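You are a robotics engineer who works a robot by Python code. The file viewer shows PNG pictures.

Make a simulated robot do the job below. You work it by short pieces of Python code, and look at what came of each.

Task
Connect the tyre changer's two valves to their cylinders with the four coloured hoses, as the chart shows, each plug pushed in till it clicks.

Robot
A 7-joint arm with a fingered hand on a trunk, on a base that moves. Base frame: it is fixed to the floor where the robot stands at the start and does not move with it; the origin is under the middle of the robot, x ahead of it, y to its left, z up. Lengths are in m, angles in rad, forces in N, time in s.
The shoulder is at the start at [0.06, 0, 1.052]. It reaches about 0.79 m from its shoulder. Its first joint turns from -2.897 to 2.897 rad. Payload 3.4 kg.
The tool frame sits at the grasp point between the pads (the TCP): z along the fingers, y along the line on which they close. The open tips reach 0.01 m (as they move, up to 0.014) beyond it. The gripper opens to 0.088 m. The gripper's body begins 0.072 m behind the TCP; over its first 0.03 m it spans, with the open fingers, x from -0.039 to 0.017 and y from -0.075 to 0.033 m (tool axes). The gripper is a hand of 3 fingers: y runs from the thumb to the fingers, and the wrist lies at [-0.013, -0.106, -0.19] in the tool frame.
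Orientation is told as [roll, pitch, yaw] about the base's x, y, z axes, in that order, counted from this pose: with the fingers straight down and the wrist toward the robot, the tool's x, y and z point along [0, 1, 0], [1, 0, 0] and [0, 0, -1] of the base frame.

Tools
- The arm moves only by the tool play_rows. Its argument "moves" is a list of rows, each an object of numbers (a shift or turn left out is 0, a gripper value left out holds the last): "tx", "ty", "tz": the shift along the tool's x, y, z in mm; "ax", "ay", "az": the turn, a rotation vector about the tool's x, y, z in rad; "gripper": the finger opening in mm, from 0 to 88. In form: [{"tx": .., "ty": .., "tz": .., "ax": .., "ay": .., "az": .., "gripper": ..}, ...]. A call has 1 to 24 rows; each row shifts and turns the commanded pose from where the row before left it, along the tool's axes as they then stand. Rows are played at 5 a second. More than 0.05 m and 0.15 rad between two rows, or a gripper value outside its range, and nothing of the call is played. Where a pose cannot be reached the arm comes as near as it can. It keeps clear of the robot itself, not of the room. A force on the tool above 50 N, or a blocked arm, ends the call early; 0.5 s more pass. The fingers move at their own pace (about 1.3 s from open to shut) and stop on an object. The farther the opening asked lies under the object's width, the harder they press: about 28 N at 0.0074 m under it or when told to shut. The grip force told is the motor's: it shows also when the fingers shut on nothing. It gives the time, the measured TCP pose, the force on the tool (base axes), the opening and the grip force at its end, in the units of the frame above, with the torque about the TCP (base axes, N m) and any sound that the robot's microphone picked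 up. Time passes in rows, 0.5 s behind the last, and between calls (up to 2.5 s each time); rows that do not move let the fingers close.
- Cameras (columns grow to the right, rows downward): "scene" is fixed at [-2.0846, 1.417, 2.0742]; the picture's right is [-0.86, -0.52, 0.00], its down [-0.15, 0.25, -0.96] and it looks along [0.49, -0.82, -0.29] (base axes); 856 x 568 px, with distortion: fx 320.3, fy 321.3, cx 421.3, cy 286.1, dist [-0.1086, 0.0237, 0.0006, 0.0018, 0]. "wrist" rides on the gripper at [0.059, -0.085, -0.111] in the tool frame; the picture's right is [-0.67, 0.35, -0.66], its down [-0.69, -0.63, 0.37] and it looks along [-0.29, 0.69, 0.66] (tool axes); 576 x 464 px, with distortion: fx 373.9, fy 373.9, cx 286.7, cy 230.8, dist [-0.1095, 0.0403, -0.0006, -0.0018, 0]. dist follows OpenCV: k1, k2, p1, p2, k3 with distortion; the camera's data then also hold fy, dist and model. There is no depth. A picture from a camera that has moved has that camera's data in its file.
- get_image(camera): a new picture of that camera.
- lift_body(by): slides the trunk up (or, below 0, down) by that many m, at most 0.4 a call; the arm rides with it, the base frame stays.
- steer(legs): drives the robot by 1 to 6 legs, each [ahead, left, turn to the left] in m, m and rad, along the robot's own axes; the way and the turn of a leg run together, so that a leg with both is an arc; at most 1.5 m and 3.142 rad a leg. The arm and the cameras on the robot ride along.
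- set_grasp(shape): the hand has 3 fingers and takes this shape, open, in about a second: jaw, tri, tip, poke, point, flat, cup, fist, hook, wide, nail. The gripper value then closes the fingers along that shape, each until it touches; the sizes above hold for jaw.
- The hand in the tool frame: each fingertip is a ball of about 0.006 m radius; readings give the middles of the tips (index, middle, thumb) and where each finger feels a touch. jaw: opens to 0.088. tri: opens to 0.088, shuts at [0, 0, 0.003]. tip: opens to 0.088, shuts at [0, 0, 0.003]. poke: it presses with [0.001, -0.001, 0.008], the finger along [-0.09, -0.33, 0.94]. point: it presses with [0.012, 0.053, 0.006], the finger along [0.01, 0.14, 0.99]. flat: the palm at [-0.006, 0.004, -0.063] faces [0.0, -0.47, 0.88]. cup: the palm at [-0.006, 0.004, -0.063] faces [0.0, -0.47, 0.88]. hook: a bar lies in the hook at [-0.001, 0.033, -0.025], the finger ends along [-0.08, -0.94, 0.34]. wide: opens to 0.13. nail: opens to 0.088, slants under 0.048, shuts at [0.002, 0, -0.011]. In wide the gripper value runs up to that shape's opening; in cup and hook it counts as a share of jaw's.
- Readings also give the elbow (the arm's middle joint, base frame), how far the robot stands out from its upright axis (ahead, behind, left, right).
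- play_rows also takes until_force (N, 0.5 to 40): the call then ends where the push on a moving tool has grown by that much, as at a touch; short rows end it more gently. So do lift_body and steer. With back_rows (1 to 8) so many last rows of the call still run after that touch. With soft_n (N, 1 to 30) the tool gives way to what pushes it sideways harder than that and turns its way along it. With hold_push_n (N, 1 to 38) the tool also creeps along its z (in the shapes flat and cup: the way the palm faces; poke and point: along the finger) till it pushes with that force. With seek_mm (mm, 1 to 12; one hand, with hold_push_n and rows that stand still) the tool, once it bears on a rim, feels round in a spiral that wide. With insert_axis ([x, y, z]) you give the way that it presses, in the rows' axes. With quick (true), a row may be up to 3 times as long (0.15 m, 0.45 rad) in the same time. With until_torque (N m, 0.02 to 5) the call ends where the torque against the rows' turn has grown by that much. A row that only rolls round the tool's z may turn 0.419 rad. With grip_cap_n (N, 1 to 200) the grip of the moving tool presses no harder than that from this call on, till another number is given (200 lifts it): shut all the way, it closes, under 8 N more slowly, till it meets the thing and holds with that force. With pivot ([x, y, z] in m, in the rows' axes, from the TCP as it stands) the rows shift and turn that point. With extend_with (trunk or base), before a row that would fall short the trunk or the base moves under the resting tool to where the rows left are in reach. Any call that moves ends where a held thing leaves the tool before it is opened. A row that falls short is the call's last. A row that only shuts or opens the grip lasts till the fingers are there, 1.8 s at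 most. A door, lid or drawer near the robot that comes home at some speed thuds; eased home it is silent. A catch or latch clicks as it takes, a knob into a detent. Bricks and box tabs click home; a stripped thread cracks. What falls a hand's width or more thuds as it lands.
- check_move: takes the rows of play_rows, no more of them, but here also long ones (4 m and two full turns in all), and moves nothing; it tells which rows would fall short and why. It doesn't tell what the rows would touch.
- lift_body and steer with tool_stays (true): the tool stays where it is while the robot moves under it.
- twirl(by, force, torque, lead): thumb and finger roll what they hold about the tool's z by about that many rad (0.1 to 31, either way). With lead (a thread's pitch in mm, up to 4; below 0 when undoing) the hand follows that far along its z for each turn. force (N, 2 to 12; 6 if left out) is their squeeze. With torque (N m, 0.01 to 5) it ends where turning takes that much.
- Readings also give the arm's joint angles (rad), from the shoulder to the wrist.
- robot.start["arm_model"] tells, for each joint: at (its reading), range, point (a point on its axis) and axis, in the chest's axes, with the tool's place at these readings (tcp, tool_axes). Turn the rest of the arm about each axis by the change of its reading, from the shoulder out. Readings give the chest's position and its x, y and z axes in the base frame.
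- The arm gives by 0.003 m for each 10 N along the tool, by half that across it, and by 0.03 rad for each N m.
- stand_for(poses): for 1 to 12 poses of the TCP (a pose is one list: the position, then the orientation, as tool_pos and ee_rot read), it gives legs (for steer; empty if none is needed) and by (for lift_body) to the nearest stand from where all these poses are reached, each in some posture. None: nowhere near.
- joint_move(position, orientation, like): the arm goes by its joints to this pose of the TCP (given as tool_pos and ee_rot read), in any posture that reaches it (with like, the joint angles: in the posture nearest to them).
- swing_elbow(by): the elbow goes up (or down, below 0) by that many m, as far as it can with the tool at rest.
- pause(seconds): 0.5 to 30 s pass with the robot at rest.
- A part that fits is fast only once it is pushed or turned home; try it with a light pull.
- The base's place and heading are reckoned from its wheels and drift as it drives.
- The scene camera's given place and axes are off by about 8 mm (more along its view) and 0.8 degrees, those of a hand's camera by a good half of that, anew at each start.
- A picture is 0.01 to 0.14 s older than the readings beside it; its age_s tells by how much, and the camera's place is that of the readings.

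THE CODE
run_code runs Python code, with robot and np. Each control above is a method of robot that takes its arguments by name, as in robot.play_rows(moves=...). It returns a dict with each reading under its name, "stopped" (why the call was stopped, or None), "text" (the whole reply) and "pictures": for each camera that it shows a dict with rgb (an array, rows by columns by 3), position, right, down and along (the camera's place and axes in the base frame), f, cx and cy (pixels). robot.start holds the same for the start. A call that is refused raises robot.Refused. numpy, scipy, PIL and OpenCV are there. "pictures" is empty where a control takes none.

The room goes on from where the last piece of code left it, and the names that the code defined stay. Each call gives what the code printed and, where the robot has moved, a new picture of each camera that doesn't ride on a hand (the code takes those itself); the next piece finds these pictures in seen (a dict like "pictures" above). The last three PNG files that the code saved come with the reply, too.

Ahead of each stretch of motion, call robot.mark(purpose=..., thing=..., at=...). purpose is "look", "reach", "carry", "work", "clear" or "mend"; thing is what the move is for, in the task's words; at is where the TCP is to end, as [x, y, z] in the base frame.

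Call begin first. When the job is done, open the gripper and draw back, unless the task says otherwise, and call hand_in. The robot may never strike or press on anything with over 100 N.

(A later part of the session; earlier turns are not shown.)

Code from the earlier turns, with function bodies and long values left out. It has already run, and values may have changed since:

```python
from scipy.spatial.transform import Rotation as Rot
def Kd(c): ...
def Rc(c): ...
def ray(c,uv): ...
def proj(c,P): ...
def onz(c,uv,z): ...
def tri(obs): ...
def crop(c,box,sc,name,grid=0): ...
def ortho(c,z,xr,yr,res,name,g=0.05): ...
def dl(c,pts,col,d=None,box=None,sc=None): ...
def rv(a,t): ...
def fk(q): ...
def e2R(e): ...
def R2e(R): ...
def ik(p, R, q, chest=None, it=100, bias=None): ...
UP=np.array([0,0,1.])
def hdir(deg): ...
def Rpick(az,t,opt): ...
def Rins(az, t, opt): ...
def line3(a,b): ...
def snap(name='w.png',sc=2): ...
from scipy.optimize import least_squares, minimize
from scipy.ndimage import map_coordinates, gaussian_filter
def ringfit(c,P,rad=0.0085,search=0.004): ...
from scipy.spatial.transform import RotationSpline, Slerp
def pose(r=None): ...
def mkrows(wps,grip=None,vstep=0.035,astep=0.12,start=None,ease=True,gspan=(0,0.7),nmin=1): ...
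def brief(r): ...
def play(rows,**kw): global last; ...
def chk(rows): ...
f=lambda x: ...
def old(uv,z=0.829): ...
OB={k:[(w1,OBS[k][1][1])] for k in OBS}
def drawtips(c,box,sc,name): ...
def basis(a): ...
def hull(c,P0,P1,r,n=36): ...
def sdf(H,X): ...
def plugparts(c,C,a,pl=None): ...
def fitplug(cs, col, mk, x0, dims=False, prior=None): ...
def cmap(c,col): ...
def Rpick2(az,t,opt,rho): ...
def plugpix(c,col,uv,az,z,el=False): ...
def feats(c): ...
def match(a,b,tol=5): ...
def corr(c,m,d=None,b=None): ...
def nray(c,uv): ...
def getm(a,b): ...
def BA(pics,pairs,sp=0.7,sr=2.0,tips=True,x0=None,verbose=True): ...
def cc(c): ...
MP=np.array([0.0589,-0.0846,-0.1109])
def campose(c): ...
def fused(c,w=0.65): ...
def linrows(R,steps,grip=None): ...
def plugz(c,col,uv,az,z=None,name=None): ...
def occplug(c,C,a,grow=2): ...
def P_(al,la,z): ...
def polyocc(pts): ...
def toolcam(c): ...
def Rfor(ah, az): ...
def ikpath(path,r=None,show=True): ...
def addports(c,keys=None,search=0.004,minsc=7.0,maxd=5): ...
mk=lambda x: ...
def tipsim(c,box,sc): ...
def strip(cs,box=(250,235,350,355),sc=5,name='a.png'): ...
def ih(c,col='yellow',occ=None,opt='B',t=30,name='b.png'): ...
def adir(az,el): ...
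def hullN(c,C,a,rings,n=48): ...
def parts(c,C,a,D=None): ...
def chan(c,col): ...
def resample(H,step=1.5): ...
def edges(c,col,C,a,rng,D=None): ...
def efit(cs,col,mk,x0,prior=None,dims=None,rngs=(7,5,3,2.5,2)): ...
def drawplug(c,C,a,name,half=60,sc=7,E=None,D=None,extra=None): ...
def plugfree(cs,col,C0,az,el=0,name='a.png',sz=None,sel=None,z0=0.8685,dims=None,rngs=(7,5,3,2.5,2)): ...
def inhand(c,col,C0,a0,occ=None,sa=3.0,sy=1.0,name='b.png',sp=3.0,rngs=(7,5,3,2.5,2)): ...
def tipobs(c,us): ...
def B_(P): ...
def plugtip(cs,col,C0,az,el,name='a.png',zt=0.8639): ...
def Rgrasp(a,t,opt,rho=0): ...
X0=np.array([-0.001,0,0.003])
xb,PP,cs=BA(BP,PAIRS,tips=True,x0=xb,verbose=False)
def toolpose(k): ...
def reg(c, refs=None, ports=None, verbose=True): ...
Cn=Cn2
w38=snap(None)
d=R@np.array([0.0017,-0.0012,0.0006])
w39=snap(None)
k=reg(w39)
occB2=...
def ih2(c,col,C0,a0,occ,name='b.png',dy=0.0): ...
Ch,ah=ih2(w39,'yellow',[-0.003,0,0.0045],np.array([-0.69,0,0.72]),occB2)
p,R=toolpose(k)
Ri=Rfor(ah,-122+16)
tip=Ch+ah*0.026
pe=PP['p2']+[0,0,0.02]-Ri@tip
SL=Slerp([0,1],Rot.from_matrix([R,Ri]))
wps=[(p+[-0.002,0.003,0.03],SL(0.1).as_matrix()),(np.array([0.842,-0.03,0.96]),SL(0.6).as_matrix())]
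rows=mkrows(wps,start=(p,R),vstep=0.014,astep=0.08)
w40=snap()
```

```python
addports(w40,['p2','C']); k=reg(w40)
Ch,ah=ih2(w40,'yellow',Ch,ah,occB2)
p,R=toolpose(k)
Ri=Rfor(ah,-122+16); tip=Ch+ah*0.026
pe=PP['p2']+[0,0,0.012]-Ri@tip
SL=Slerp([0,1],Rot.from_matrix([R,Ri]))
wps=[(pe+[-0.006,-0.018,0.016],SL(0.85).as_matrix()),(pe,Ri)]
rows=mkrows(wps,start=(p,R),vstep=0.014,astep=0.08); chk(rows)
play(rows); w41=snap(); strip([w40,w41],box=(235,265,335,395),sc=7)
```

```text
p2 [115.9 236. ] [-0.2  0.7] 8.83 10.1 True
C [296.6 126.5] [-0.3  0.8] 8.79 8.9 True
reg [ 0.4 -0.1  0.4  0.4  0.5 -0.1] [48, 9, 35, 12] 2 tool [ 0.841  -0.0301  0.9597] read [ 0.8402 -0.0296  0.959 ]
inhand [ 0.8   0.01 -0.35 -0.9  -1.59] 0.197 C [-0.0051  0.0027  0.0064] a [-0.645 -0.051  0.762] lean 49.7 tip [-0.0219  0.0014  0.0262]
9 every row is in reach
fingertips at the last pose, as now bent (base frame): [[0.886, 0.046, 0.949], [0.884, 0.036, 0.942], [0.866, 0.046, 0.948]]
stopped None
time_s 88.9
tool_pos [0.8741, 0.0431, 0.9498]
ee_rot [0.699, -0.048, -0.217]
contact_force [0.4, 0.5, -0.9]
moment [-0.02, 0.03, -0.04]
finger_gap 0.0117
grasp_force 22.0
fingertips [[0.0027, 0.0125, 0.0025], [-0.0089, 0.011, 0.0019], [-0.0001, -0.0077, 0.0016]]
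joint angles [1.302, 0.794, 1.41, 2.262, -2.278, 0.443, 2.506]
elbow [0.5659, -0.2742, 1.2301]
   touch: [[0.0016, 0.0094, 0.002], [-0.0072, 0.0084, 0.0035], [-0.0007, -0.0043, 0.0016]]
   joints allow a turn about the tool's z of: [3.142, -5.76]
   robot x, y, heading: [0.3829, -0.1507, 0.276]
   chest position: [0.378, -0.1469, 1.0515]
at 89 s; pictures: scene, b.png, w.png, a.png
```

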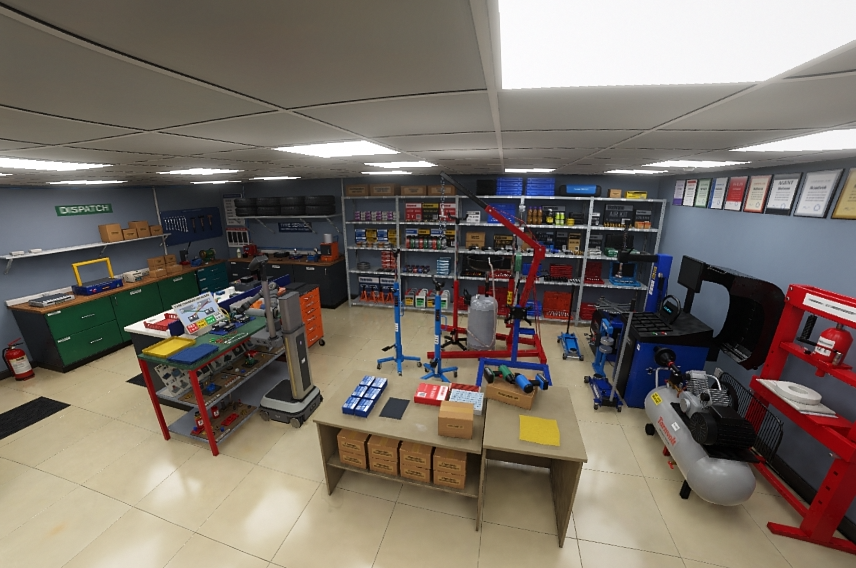

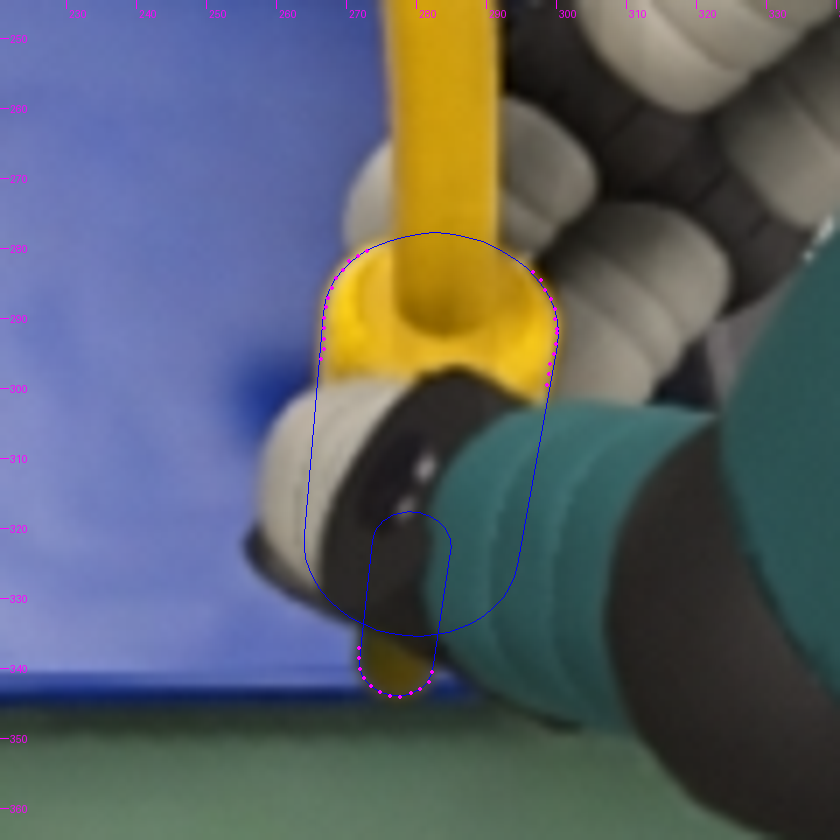

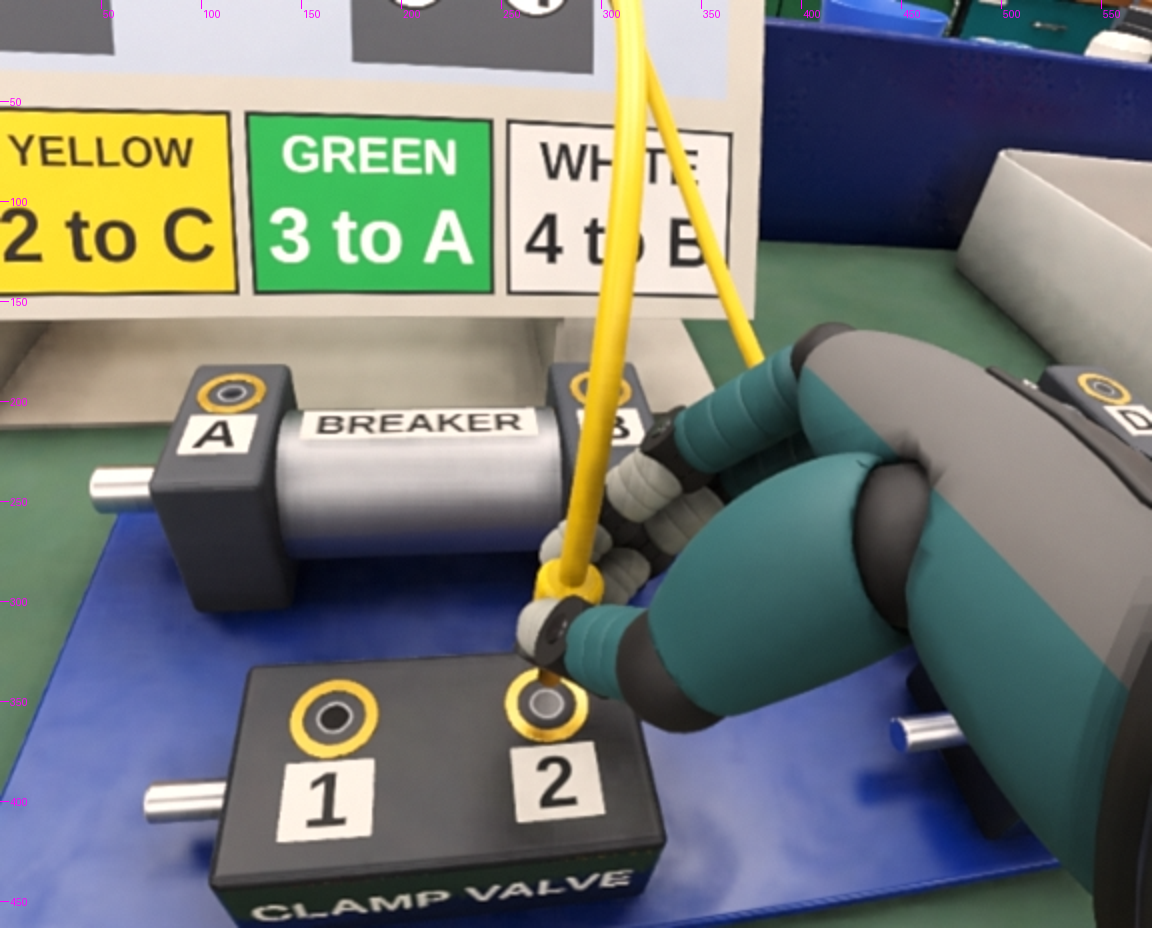

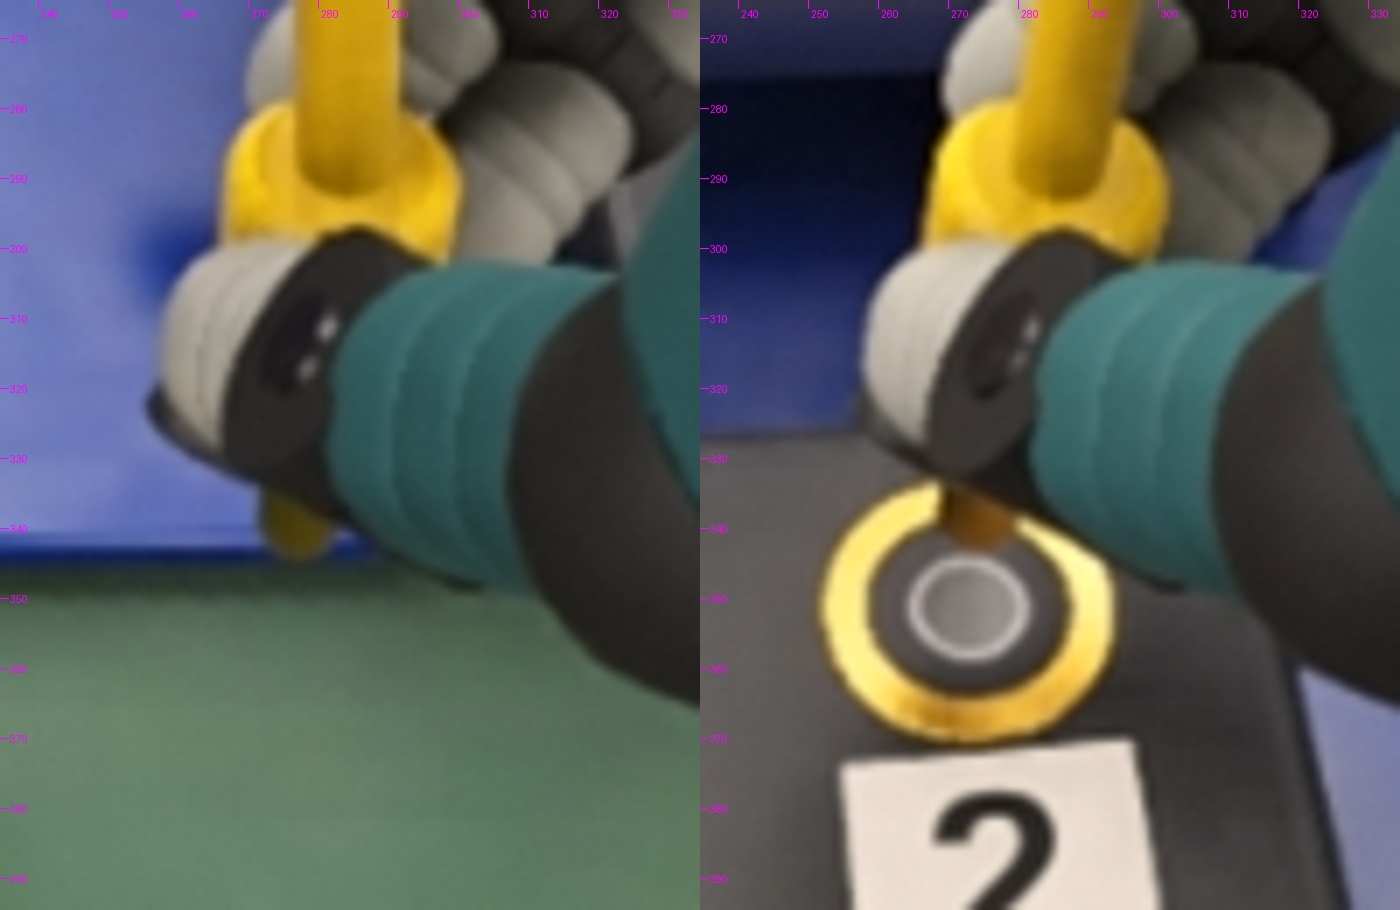

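```python
addports(w41,['p1','p2','A','D'],maxd=8)
OB['p2']=[o for o in OB['p2'] if o[0] is not w41]+[(w41,np.array([272.7,350.8]))]
k=reg(w41); p,R=toolpose(k)
def pinfit(c,col,C0,a0,occ,tipuv,name='b.png'):
    # as inhand, with the pin's end-face centre picked by eye
    t=toolcam(c); t['occ']=occ
    tp=np.array(c['r']['fingertips']); y=(tp[2,1]+0.0102+(tp[0,1]+tp[1,1])/2-0.0088)/2; C0=np.array(C0,float); C0[1]=y
    a0=a0/np.linalg.norm(a0); e2=np.array([0,1.,0]); e2=e2-a0*(e2@a0); e2/=np.linalg.norm(e2); e3=np.cross(a0,e2)
    def mk(x):
        a=a0+np.radians(x[3])*e2+np.radians(x[4])*e3
        return [(C0+(x[0]*a0+x[1]*e2+x[2]*e3)*1e-3,a/np.linalg.norm(a))]
    def pr(x):
        C,a=mk(x)[0]; return np.r_[x[0]/2,x[1]/0.4,x[2]/2,x[3]/4,x[4]/10,(proj(t,C+a*0.026)-tipuv)/0.25]
    x,e=efit([t],col,mk,np.zeros(5),prior=pr,rngs=(4,3,2.5,2)); C,a=mk(x)[0]
    drawplug(t,C,a,name,E=efit.E[0]); print('inhand',x.round(2),round(e,3),'C',C.round(4),'a',a.round(3),'tip',(C+a*0.026).round(4)); return C,a
print(proj(toolcam(w40),Ch+ah*0.026))
Ch,ah=pinfit(w41,'yellow',Ch,ah,occB2,np.array([274.0,338.2]))
T=p+R@(Ch+ah*0.026); print('tip-port',(T-PP['p2']).round(4),'axis',(R@ah).round(3))
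print(onz(k,(272.7,350.8),PP['p2'][2])-PP['p2'])
```

```text
p1 [166.8 358.2] [-1.8 -1.8] 8.91 11.8 True
p2 [272.5 351.9] [-1.5 -0.9] 8.71 10.3 True
A [115.4 196.1] [-1.  -1.2] 8.87 10.6 True
D [551.6 193.9] [-1.  -0.8] 8.81 8.7 True
reg [-0.4 -0.8 -0.  -0.5  1.3 -0. ] [106, 49, 14, 39] 4 tool [0.8745 0.0429 0.9503] read [0.8741 0.0431 0.9498]
[277.11337222 339.28583667]
inhand [-0.07  0.01 -0.1  -0.31 -3.24] 0.152 C [-0.005   0.0027  0.0064] a [-0.601 -0.056  0.797] tip [-0.0206  0.0013  0.0271]
tip-port [0.0002 0.0001 0.0116] axis [ 0.005  0.053 -0.999]
[3.04623150e-04 3.64464656e-06 0.00000000e+00]
at 89 s; pictures: b.png
```

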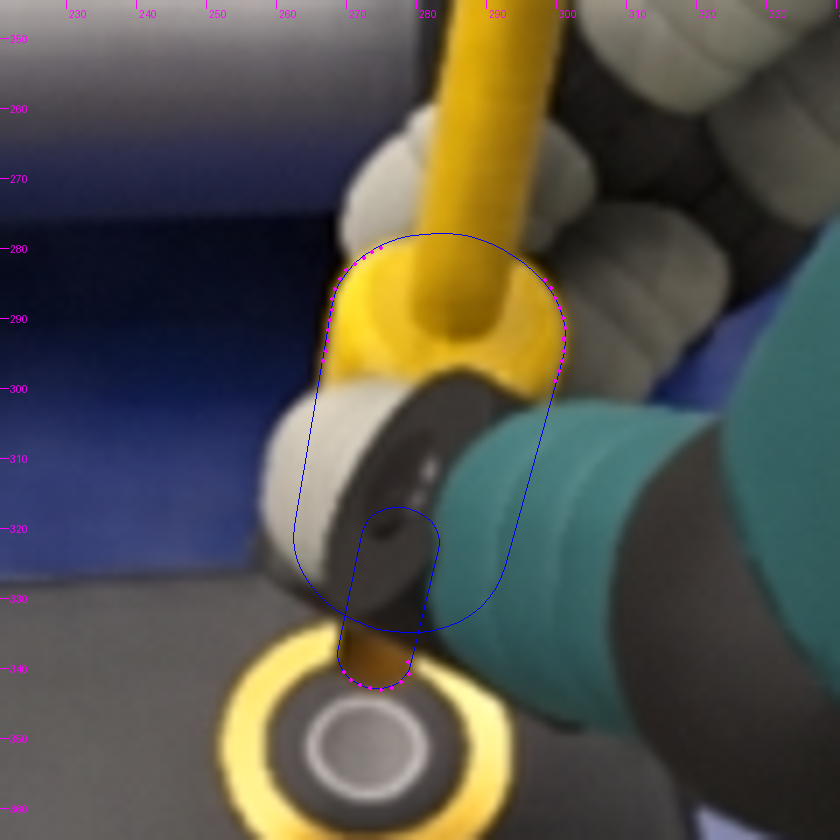

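```python
def upright(R,ah,lead=0.0):
    a=R@ah; ax=np.cross(a,-UP); s=np.linalg.norm(ax)
    return rv(ax/s,np.arcsin(s))@R if s>1e-6 else R
Ri=upright(R,ah); tip=Ch+ah*0.026
p1_=PP['p2']+[0,0,0.003]-Ri@tip
robot.mark(purpose='work',thing='yellow hose plug into port 2',at=(p1_-[0,0,0.017]).tolist())
rows=mkrows([(p1_,Ri)],start=(p,R),vstep=0.004,astep=0.03,ease=False)+linrows(Ri,[[0,0,-0.002]]*8)
play(rows,until_force=5); w42=snap(None); addports(w42,['p1','A'],maxd=8); k=reg(w42); p,R=toolpose(k); print('tip',(p+R@tip-PP['p2']).round(4))
strip([w41,w42],box=(235,265,335,395),sc=7)
```

```text
stopped stopped in row 10: the force on the tool changed by as much as was asked; the commanded pose now lies on the row's line, as far along as the tool got
time_s 91.4
tool_pos [0.8741, 0.046, 0.9315]
ee_rot [0.647, -0.057, -0.213]
contact_force [0.7, -1.1, -4.0]
moment [-0.02, 0.03, 0.0]
finger_gap 0.0116
grasp_force 21.5
fingertips [[0.0027, 0.0125, 0.0025], [-0.0091, 0.0113, 0.0026], [-0.0008, -0.008, 0.0013]]
joint angles [1.232, 0.813, 1.358, 2.257, -2.297, 0.501, 2.492]
elbow [0.5755, -0.2706, 1.2254]
   touch: [[0.0023, 0.0085, 0.0014], [-0.0072, 0.0082, 0.0036], [-0.0015, -0.0033, 0.0007]]
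   joints allow a turn about the tool's z of: [3.142, -5.76]
   robot x, y, heading: [0.3829, -0.1507, 0.276]
   chest position: [0.3784, -0.1469, 1.0514]
   stopped in row 10: the force on the tool changed by as much as was asked; the commanded pose now lies on the row's line, as far along as the tool got
p1 [162.2 333.9] [-2.2  0.1] 8.85 12.0 True
A [110.4 162.8] [-1.4  0.8] 8.82 10.5 True
reg [-0.3 -0.8  0.9 -0.2  0.6 -0.8] [335, 83, 53, 8] 2 tool [0.8745 0.045  0.9317] read [0.8741 0.046  0.9315]
tip [ 0.      0.0004 -0.0069]
at 92 s; pictures: scene, a.png
```

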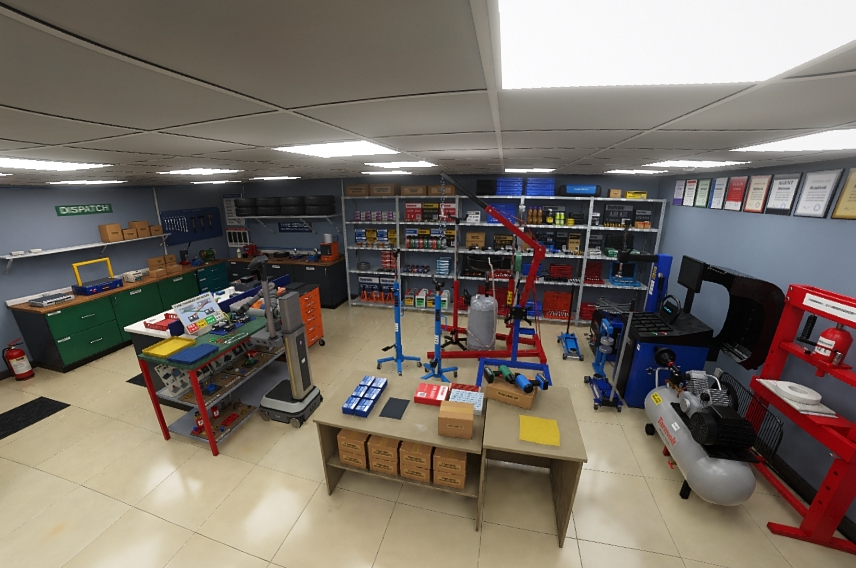

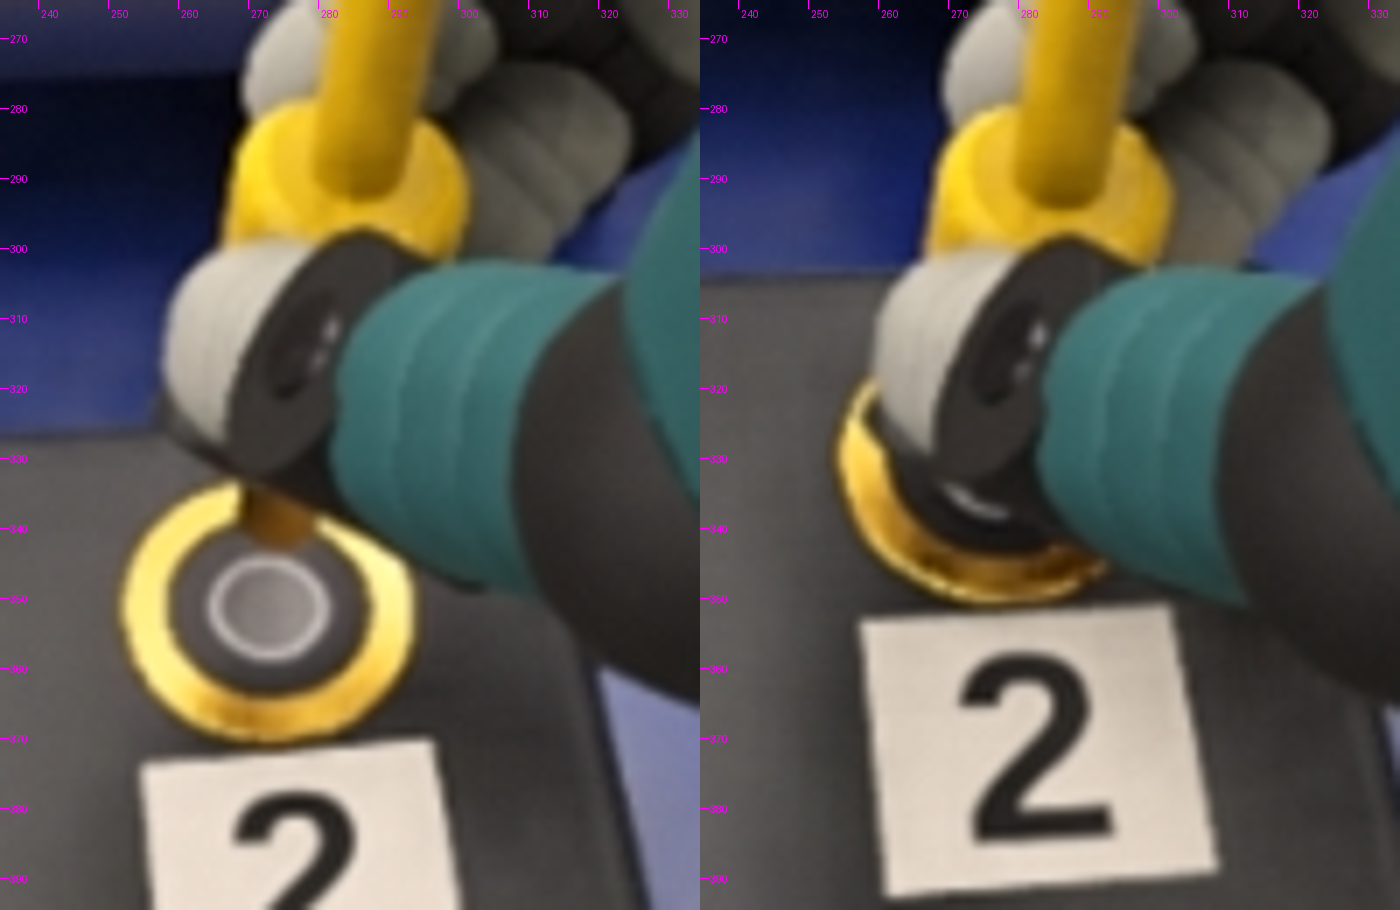

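```python
rows=linrows(R,[[0,0,-0.0015]]*9)
play(rows,until_force=18); w43=snap(None); addports(w43,['p1','A'],maxd=8); k=reg(w43); p,R=toolpose(k); print('tip',(p+R@tip-PP['p2']).round(4))
strip([w42,w43],box=(235,265,335,395),sc=7)
```

```text
stopped None
time_s 94.3
tool_pos [0.8739, 0.0459, 0.9207]
ee_rot [0.648, -0.063, -0.213]
contact_force [-1.8, -0.8, 10.2]
moment [0.01, 0.0, 0.0]
finger_gap 0.0125
grasp_force 22.0
fingertips [[0.0079, 0.0118, 0.0036], [-0.0098, 0.0124, 0.0022], [0.001, -0.0054, 0.0008]]
joint angles [1.218, 0.866, 1.335, 2.258, -2.358, 0.534, 2.505]
elbow [0.5864, -0.2741, 1.2151]
   touch: [[0.0072, 0.0096, 0.0012], [-0.0068, 0.0095, 0.006], [0.0005, -0.0027, 0.0006]]
   joints allow a turn about the tool's z of: [3.142, -5.76]
   robot x, y, heading: [0.3829, -0.1507, 0.276]
   chest position: [0.3768, -0.1478, 1.052]
   heard: snap
p1 [160. 320.] [-2.3 -0.5] 8.87 12.0 True
A [108.5 148.9] [-1.   0.1] 8.82 10.4 True
reg [-0.5 -0.9  0.2 -0.9 -1.   1.3] [359, 269, 82, 53] 2 tool [0.8735 0.0444 0.9223] read [0.8739 0.0459 0.9207]
tip [-0.0007 -0.0001 -0.0163]
at 94 s; pictures: scene, a.png
```

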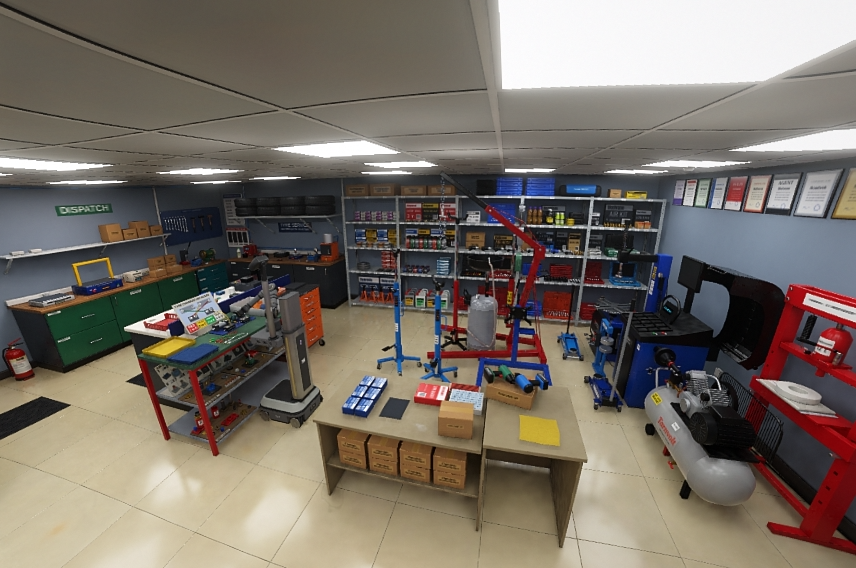

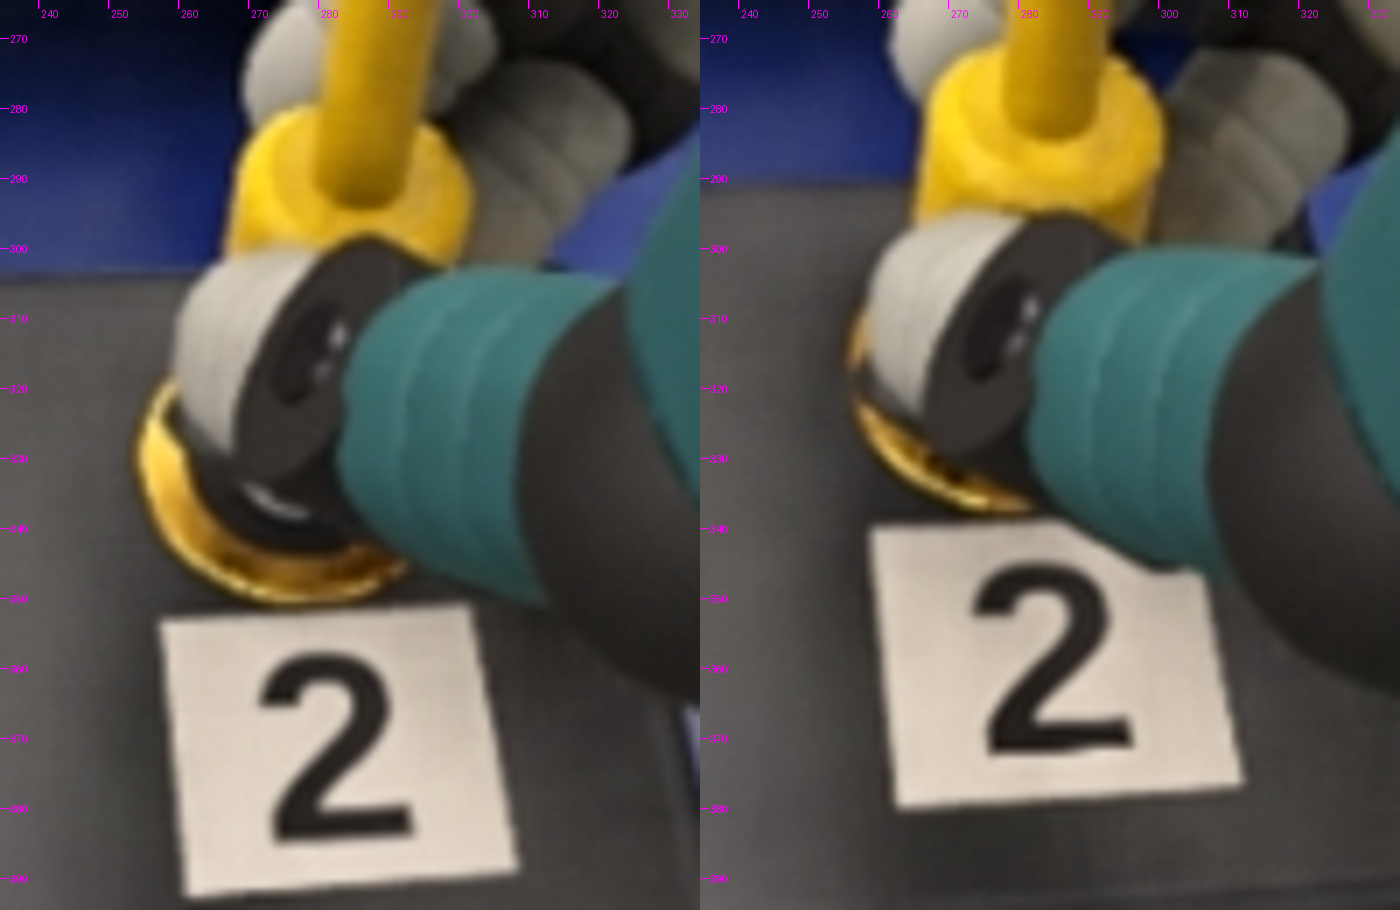

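```python
def seat(k,col,key,occ=None,h0=0.012,name='a.png'):
    k=dict(k)
    if occ is not None: k['occ']=occ
    mk=lambda x:[(PP[key]+[x[1]*1e-3,x[2]*1e-3,h0+x[0]*1e-3],(lambda a:a/np.linalg.norm(a))(np.array([np.radians(x[3]),np.radians(x[4]),-1])))]
    x,e=efit([k],col,mk,np.zeros(5),prior=lambda x:np.r_[x[1:3]/0.2,x[3:]/1.0]); C,a=mk(x)[0]
    drawplug(k,C,a,name,E=efit.E[0]); print('gap under the body, mm',round((h0-0.012)*1e3+x[0],1),x[1:].round(1),round(e,2))
seat(k,'yellow','p2',polyocc([(252,315),(260,296),(270,291),(287,291),(299,297),(330,297),(330,356),(255,356)]),h0=0.015)
```

```text
gap under the body, mm 1.2 [ 0.   0.4  0.  -1.5] 0.55
at 94 s; pictures: a.png
```

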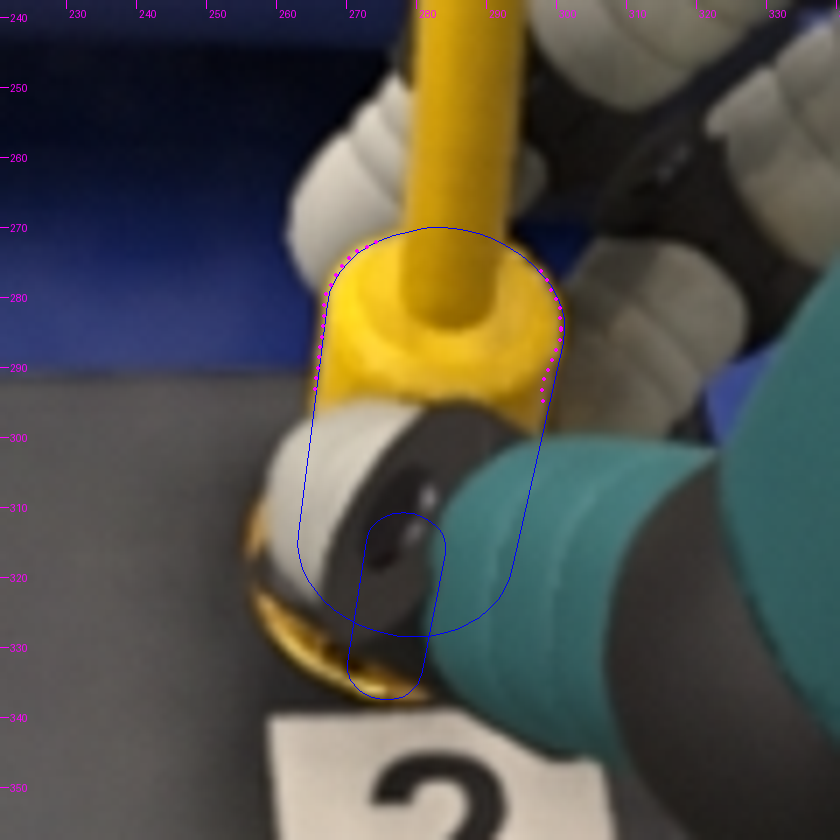

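```python
rows=linrows(R,[[0,0,0.002]]*3+[[0,0,0.001],[0,0,0],[0,0,0]])
play(rows); w44=snap(None); addports(w44,['p1','A'],maxd=8); k=reg(w44); p,R=toolpose(k)
seat(k,'yellow','p2',polyocc([(252,315),(260,299),(270,294),(287,294),(299,299),(330,299),(330,356),(255,356)]),h0=0.013)
```

```text
stopped None
time_s 95.7
tool_pos [0.8735, 0.0455, 0.9238]
ee_rot [0.648, -0.056, -0.212]
contact_force [-2.4, -0.1, -4.1]
moment [0.01, 0.07, 0.0]
finger_gap 0.0117
grasp_force 21.6
fingertips [[0.0054, 0.0105, 0.0028], [-0.0106, 0.0104, 0.0022], [-0.0005, -0.0069, 0.001]]
joint angles [1.222, 0.846, 1.342, 2.255, -2.327, 0.522, 2.492]
elbow [0.5829, -0.2731, 1.2177]
   mean force: [-1.92, -1.43, -4.87]
   touch: [[0.0048, 0.0098, 0.0011], [-0.0073, 0.009, 0.0059], [-0.0013, -0.0037, 0.0015]]
   joints allow a turn about the tool's z of: [3.142, -5.76]
   robot x, y, heading: [0.3829, -0.1507, 0.276]
   chest position: [0.3797, -0.1471, 1.052]
p1 [160.9 324.8] [-5.1 -0.8] 8.91 12.2 True
A [108.6 152.2] [-3.9 -0.6] 8.86 10.7 True
reg [ 0.  -1.6 -0.3 -0.6  0.2 -2.3] [454, 355, 259, 82] 2 tool [0.8743 0.045  0.9246] read [0.8735 0.0455 0.9238]
gap under the body, mm 1.2 [ 0.   0.1 -0.  -0.6] 0.29
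at 96 s; pictures: scene, a.png
```

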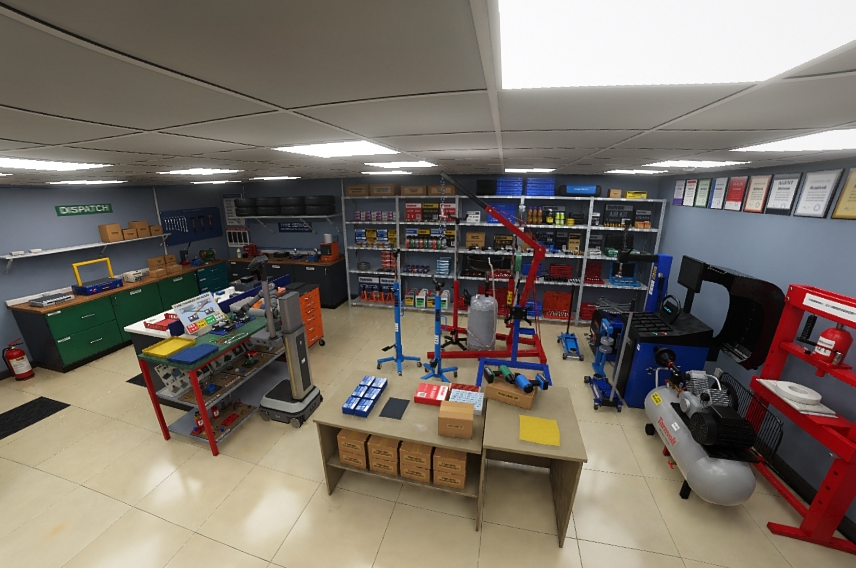

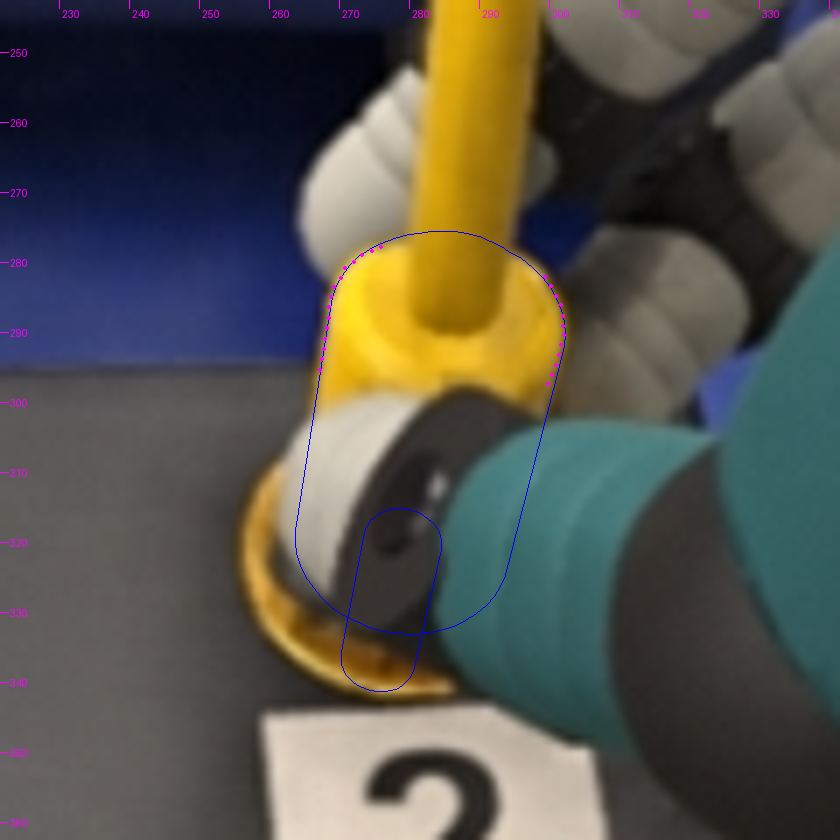

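```python
nh=hdir(-122+16)
pe=np.array([0.865,-0.05,0.985])
Rn=rv(R[:,1],0)@R
robot.mark(purpose='clear',thing='yellow hose plug',at=pe.tolist())
rows=[dict(gripper=30.0)]+mkrows([(p+0.03*nh+[0,0,0.008],R),(pe,R)],start=(p,R),vstep=0.02); chk(rows)
play(rows); w45=snap()
sc_=robot.get_image(camera='scene')['pictures']['scene']; crop(sc_,(200,280,280,345),14,'a.png',10)
```

```text
9 every row is in reach
fingertips at the last pose, as now bent (base frame): [[0.876, -0.045, 0.987], [0.874, -0.059, 0.977], [0.857, -0.048, 0.983]]
stopped None
time_s 99.5
tool_pos [0.8643, -0.0491, 0.9864]
ee_rot [0.647, -0.06, -0.213]
contact_force [-0.7, -0.1, 0.2]
moment [0.02, -0.02, 0.03]
finger_gap 0.0298
grasp_force 0.0
fingertips [[0.0052, 0.0211, 0.0031], [-0.0092, 0.0209, 0.0025], [-0.0004, -0.0226, 0.003]]
joint angles [1.782, 0.45, 1.564, 2.299, -2.07, 0.0, 2.346]
elbow [0.4781, -0.243, 1.2889]
   joints allow a turn about the tool's z of: [0.349, -5.76]
   robot x, y, heading: [0.3829, -0.1507, 0.276]
   chest position: [0.3795, -0.1472, 1.052]
at 100 s; pictures: scene, w.png, a.png
```

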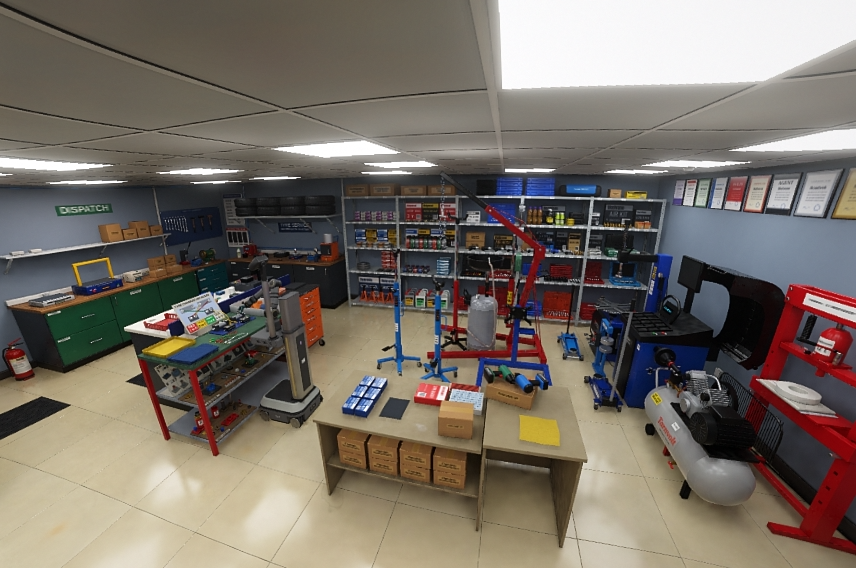

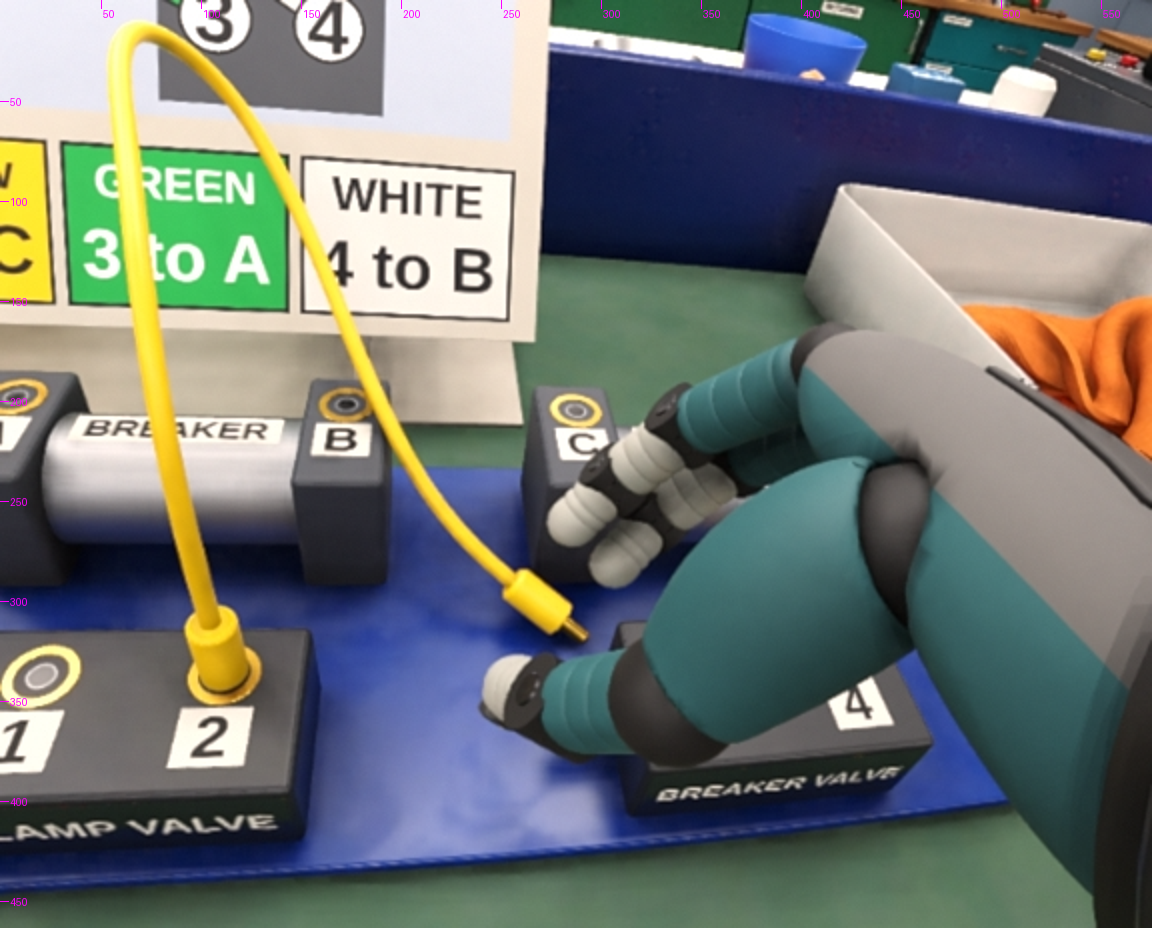

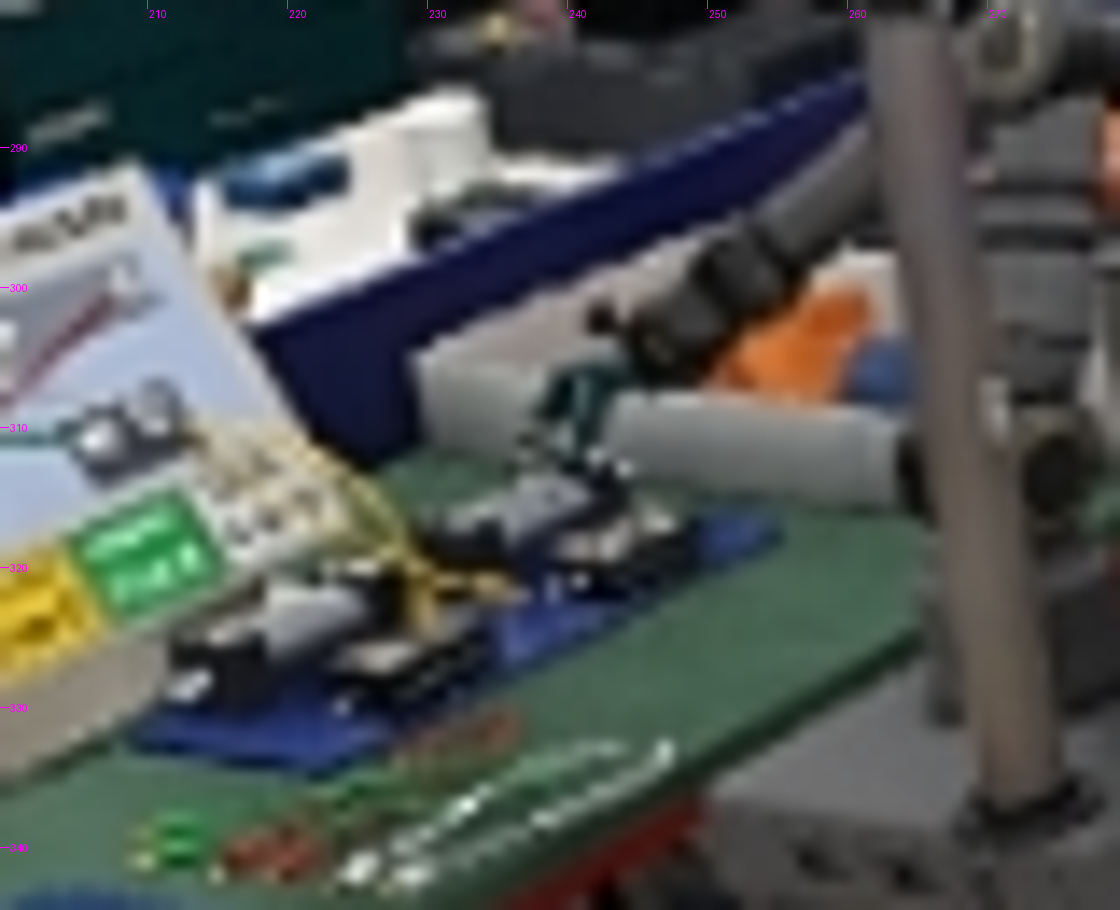

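```python
addports(w45,['p1','A','C'],maxd=8); k=reg(w45)
seat(k,'yellow','p2',name='b.png')
Cn,azn,eln=plugtip(k,'yellow',onz(k,(269,301),0.88),-100,-22,zt=0.8705)
plugfree(k,'yellow',Cn,azn,el=eln,name=None)
print(B_(Cn+0.026*adir(azn,eln)))
```

```text
p1 [ 20.7 337.3] [ 0.3 -1.5] 8.83 8.5 True
C [287.6 204.9] [-0.8 -0.3] 8.77 9.6 True
reg [-1.2 -0.7  0.1  0.  -1.1 -0.2] [109, 111, 137, 125] 2 tool [ 0.8655 -0.05    0.9864] read [ 0.8643 -0.0491  0.9864]
gap under the body, mm 1.4 [ 0.2 -0.2 -0.4  0.4] 0.45
plug [ 0.9441 -0.0419  0.8859] [ 0.896  -0.3005  0.8859] az -92.9 el -36.3 err 0.323
plug [ 0.9457 -0.042   0.8838] az -92.1 el -37.1 err 0.24 []
[ 0.8892 -0.3203  0.8705]
at 100 s; pictures: b.png, a.png
```

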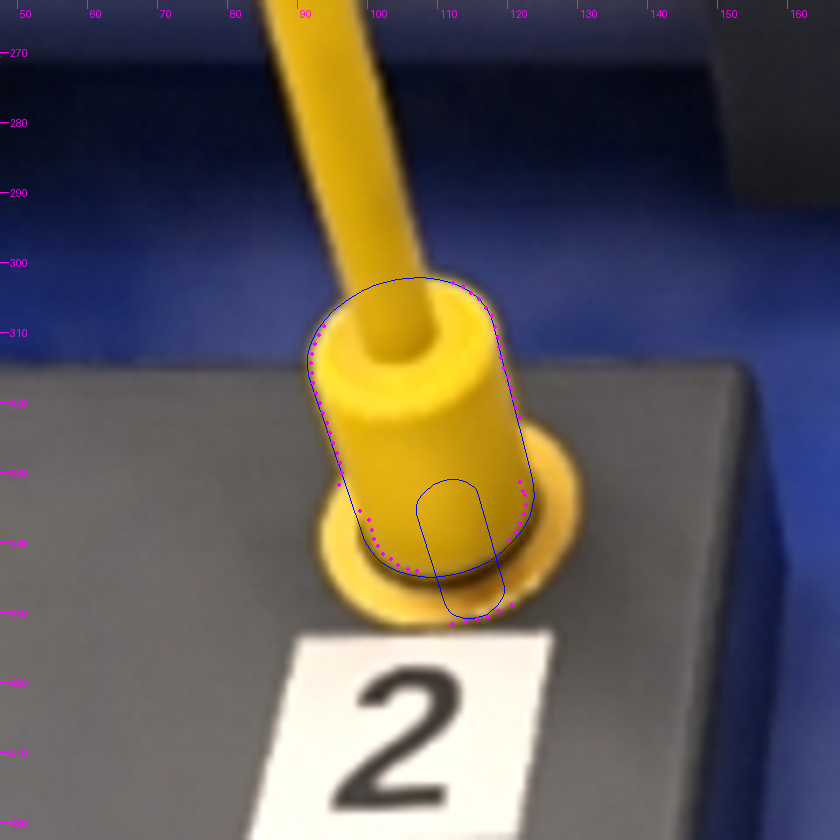

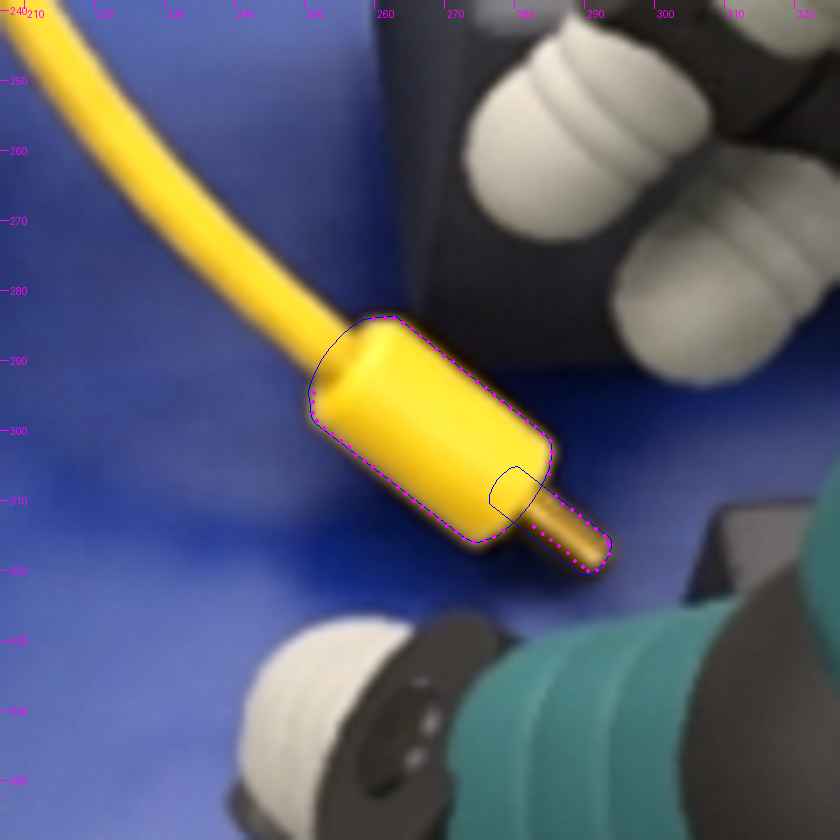

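```python
an=adir(azn,eln); k45=k
def hosecurve(ks,col,C,a,smax=0.06,name=None,x0=None):
    a,e1,e2=basis(a); ss=np.linspace(0.004,smax,25)
    def cur(x,s):
        s=np.asarray(s)[:,None]; q=s/0.05
        return C-a*0.012-a*s*(1-0.5*((x[0]**2+x[1]**2)*1e-6*q*q*4/3/0.05**2))+(e1*x[0]+e2*x[1])*1e-3*q**2+(e1*x[2]+e2*x[3])*1e-3*q**3
    ims=[gaussian_filter(cmap(k,col),2.5) for k in ks]
    def f(x):
        o=0
        for k,im in zip(ks,ims):
            uv=proj(k,cur(x,ss)); v=map_coordinates(im,[uv[:,1],uv[:,0]],order=1,mode='nearest'); o-=v.mean()
        return o+2e-4*(x[0]**2+x[1]**2)+2e-3*(x[2]**2+x[3]**2)
    best=min(((f(np.array([i,j,0,0.])),i,j) for i in range(-14,15,2) for j in range(-14,15,2)))
    o=minimize(f,[best[1],best[2],0,0],method='Powell'); x=o.x
    if name: drawplug(ks[-1],C,a,name,half=110,sc=4,extra=[cur(x,ss)])
    print('hose',x.round(1),o.fun); return lambda s:cur(x,[s])[0]
hc=hosecurve([k45],'yellow',Cn,an,name='a.png')
Ph=hc(0.026); th=hc(0.022)-hc(0.030); th/=np.linalg.norm(th); print(B_(Ph),th,np.degrees(np.arcsin(th[2])))
Rg=Rgrasp(th,47,'B'); pg=Ph-Rg@X0
p,R=toolpose(k45)
rows=mkrows([(pg+Rg@np.array([-0.022,0,-0.04]),Rg)],start=(p,R),grip=20,gspan=(0,1),vstep=0.02); chk(rows); ikpath(mkrows.path[1::2]); print(B_(mkrows.path[-1][0]),B_(mkrows.path[-1][0]+Rg@MP),B_(pg+Rg@MP))
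```

```text
hose [-0.6 -7.1 -0.1 -0.6] -0.869172599676965
[ 0.9069 -0.2728  0.9095] [-0.14347842 -0.7215416  -0.67734161] -42.63625504884155
9 every row is in reach
fingertips at the last pose, as now bent (base frame): [[0.964, -0.028, 0.948], [0.961, -0.042, 0.95], [0.92, -0.025, 0.949]]
[ 1.15  0.1   0.91  2.22 -1.82 -0.19  2.28] 0.0 0.0 elbow [ 0.49 -0.15  1.31] wrist [ 0.75 -0.13  1.13]
[-0.82  0.28 -1.07  2.08 -2.07 -0.31  2.65] 0.0 0.0 elbow [ 0.5  -0.07  1.3 ] wrist [ 0.77 -0.09  1.14]
[-1.05  0.96 -1.53  1.91 -1.71 -0.77  2.66] 0.0 0.0 elbow [0.52 0.07 1.2 ] wrist [ 0.8  -0.05  1.15]
[-1.    1.27 -1.64  1.74 -1.71 -0.95  2.8 ] 0.0 0.0 elbow [0.54 0.1  1.13] wrist [ 0.83 -0.02  1.15]
[ 0.8988 -0.2885  0.954 ] [ 0.8544 -0.1901  1.0601] [ 0.863  -0.1733  1.0185]
at 100 s; pictures: scene, a.png
```

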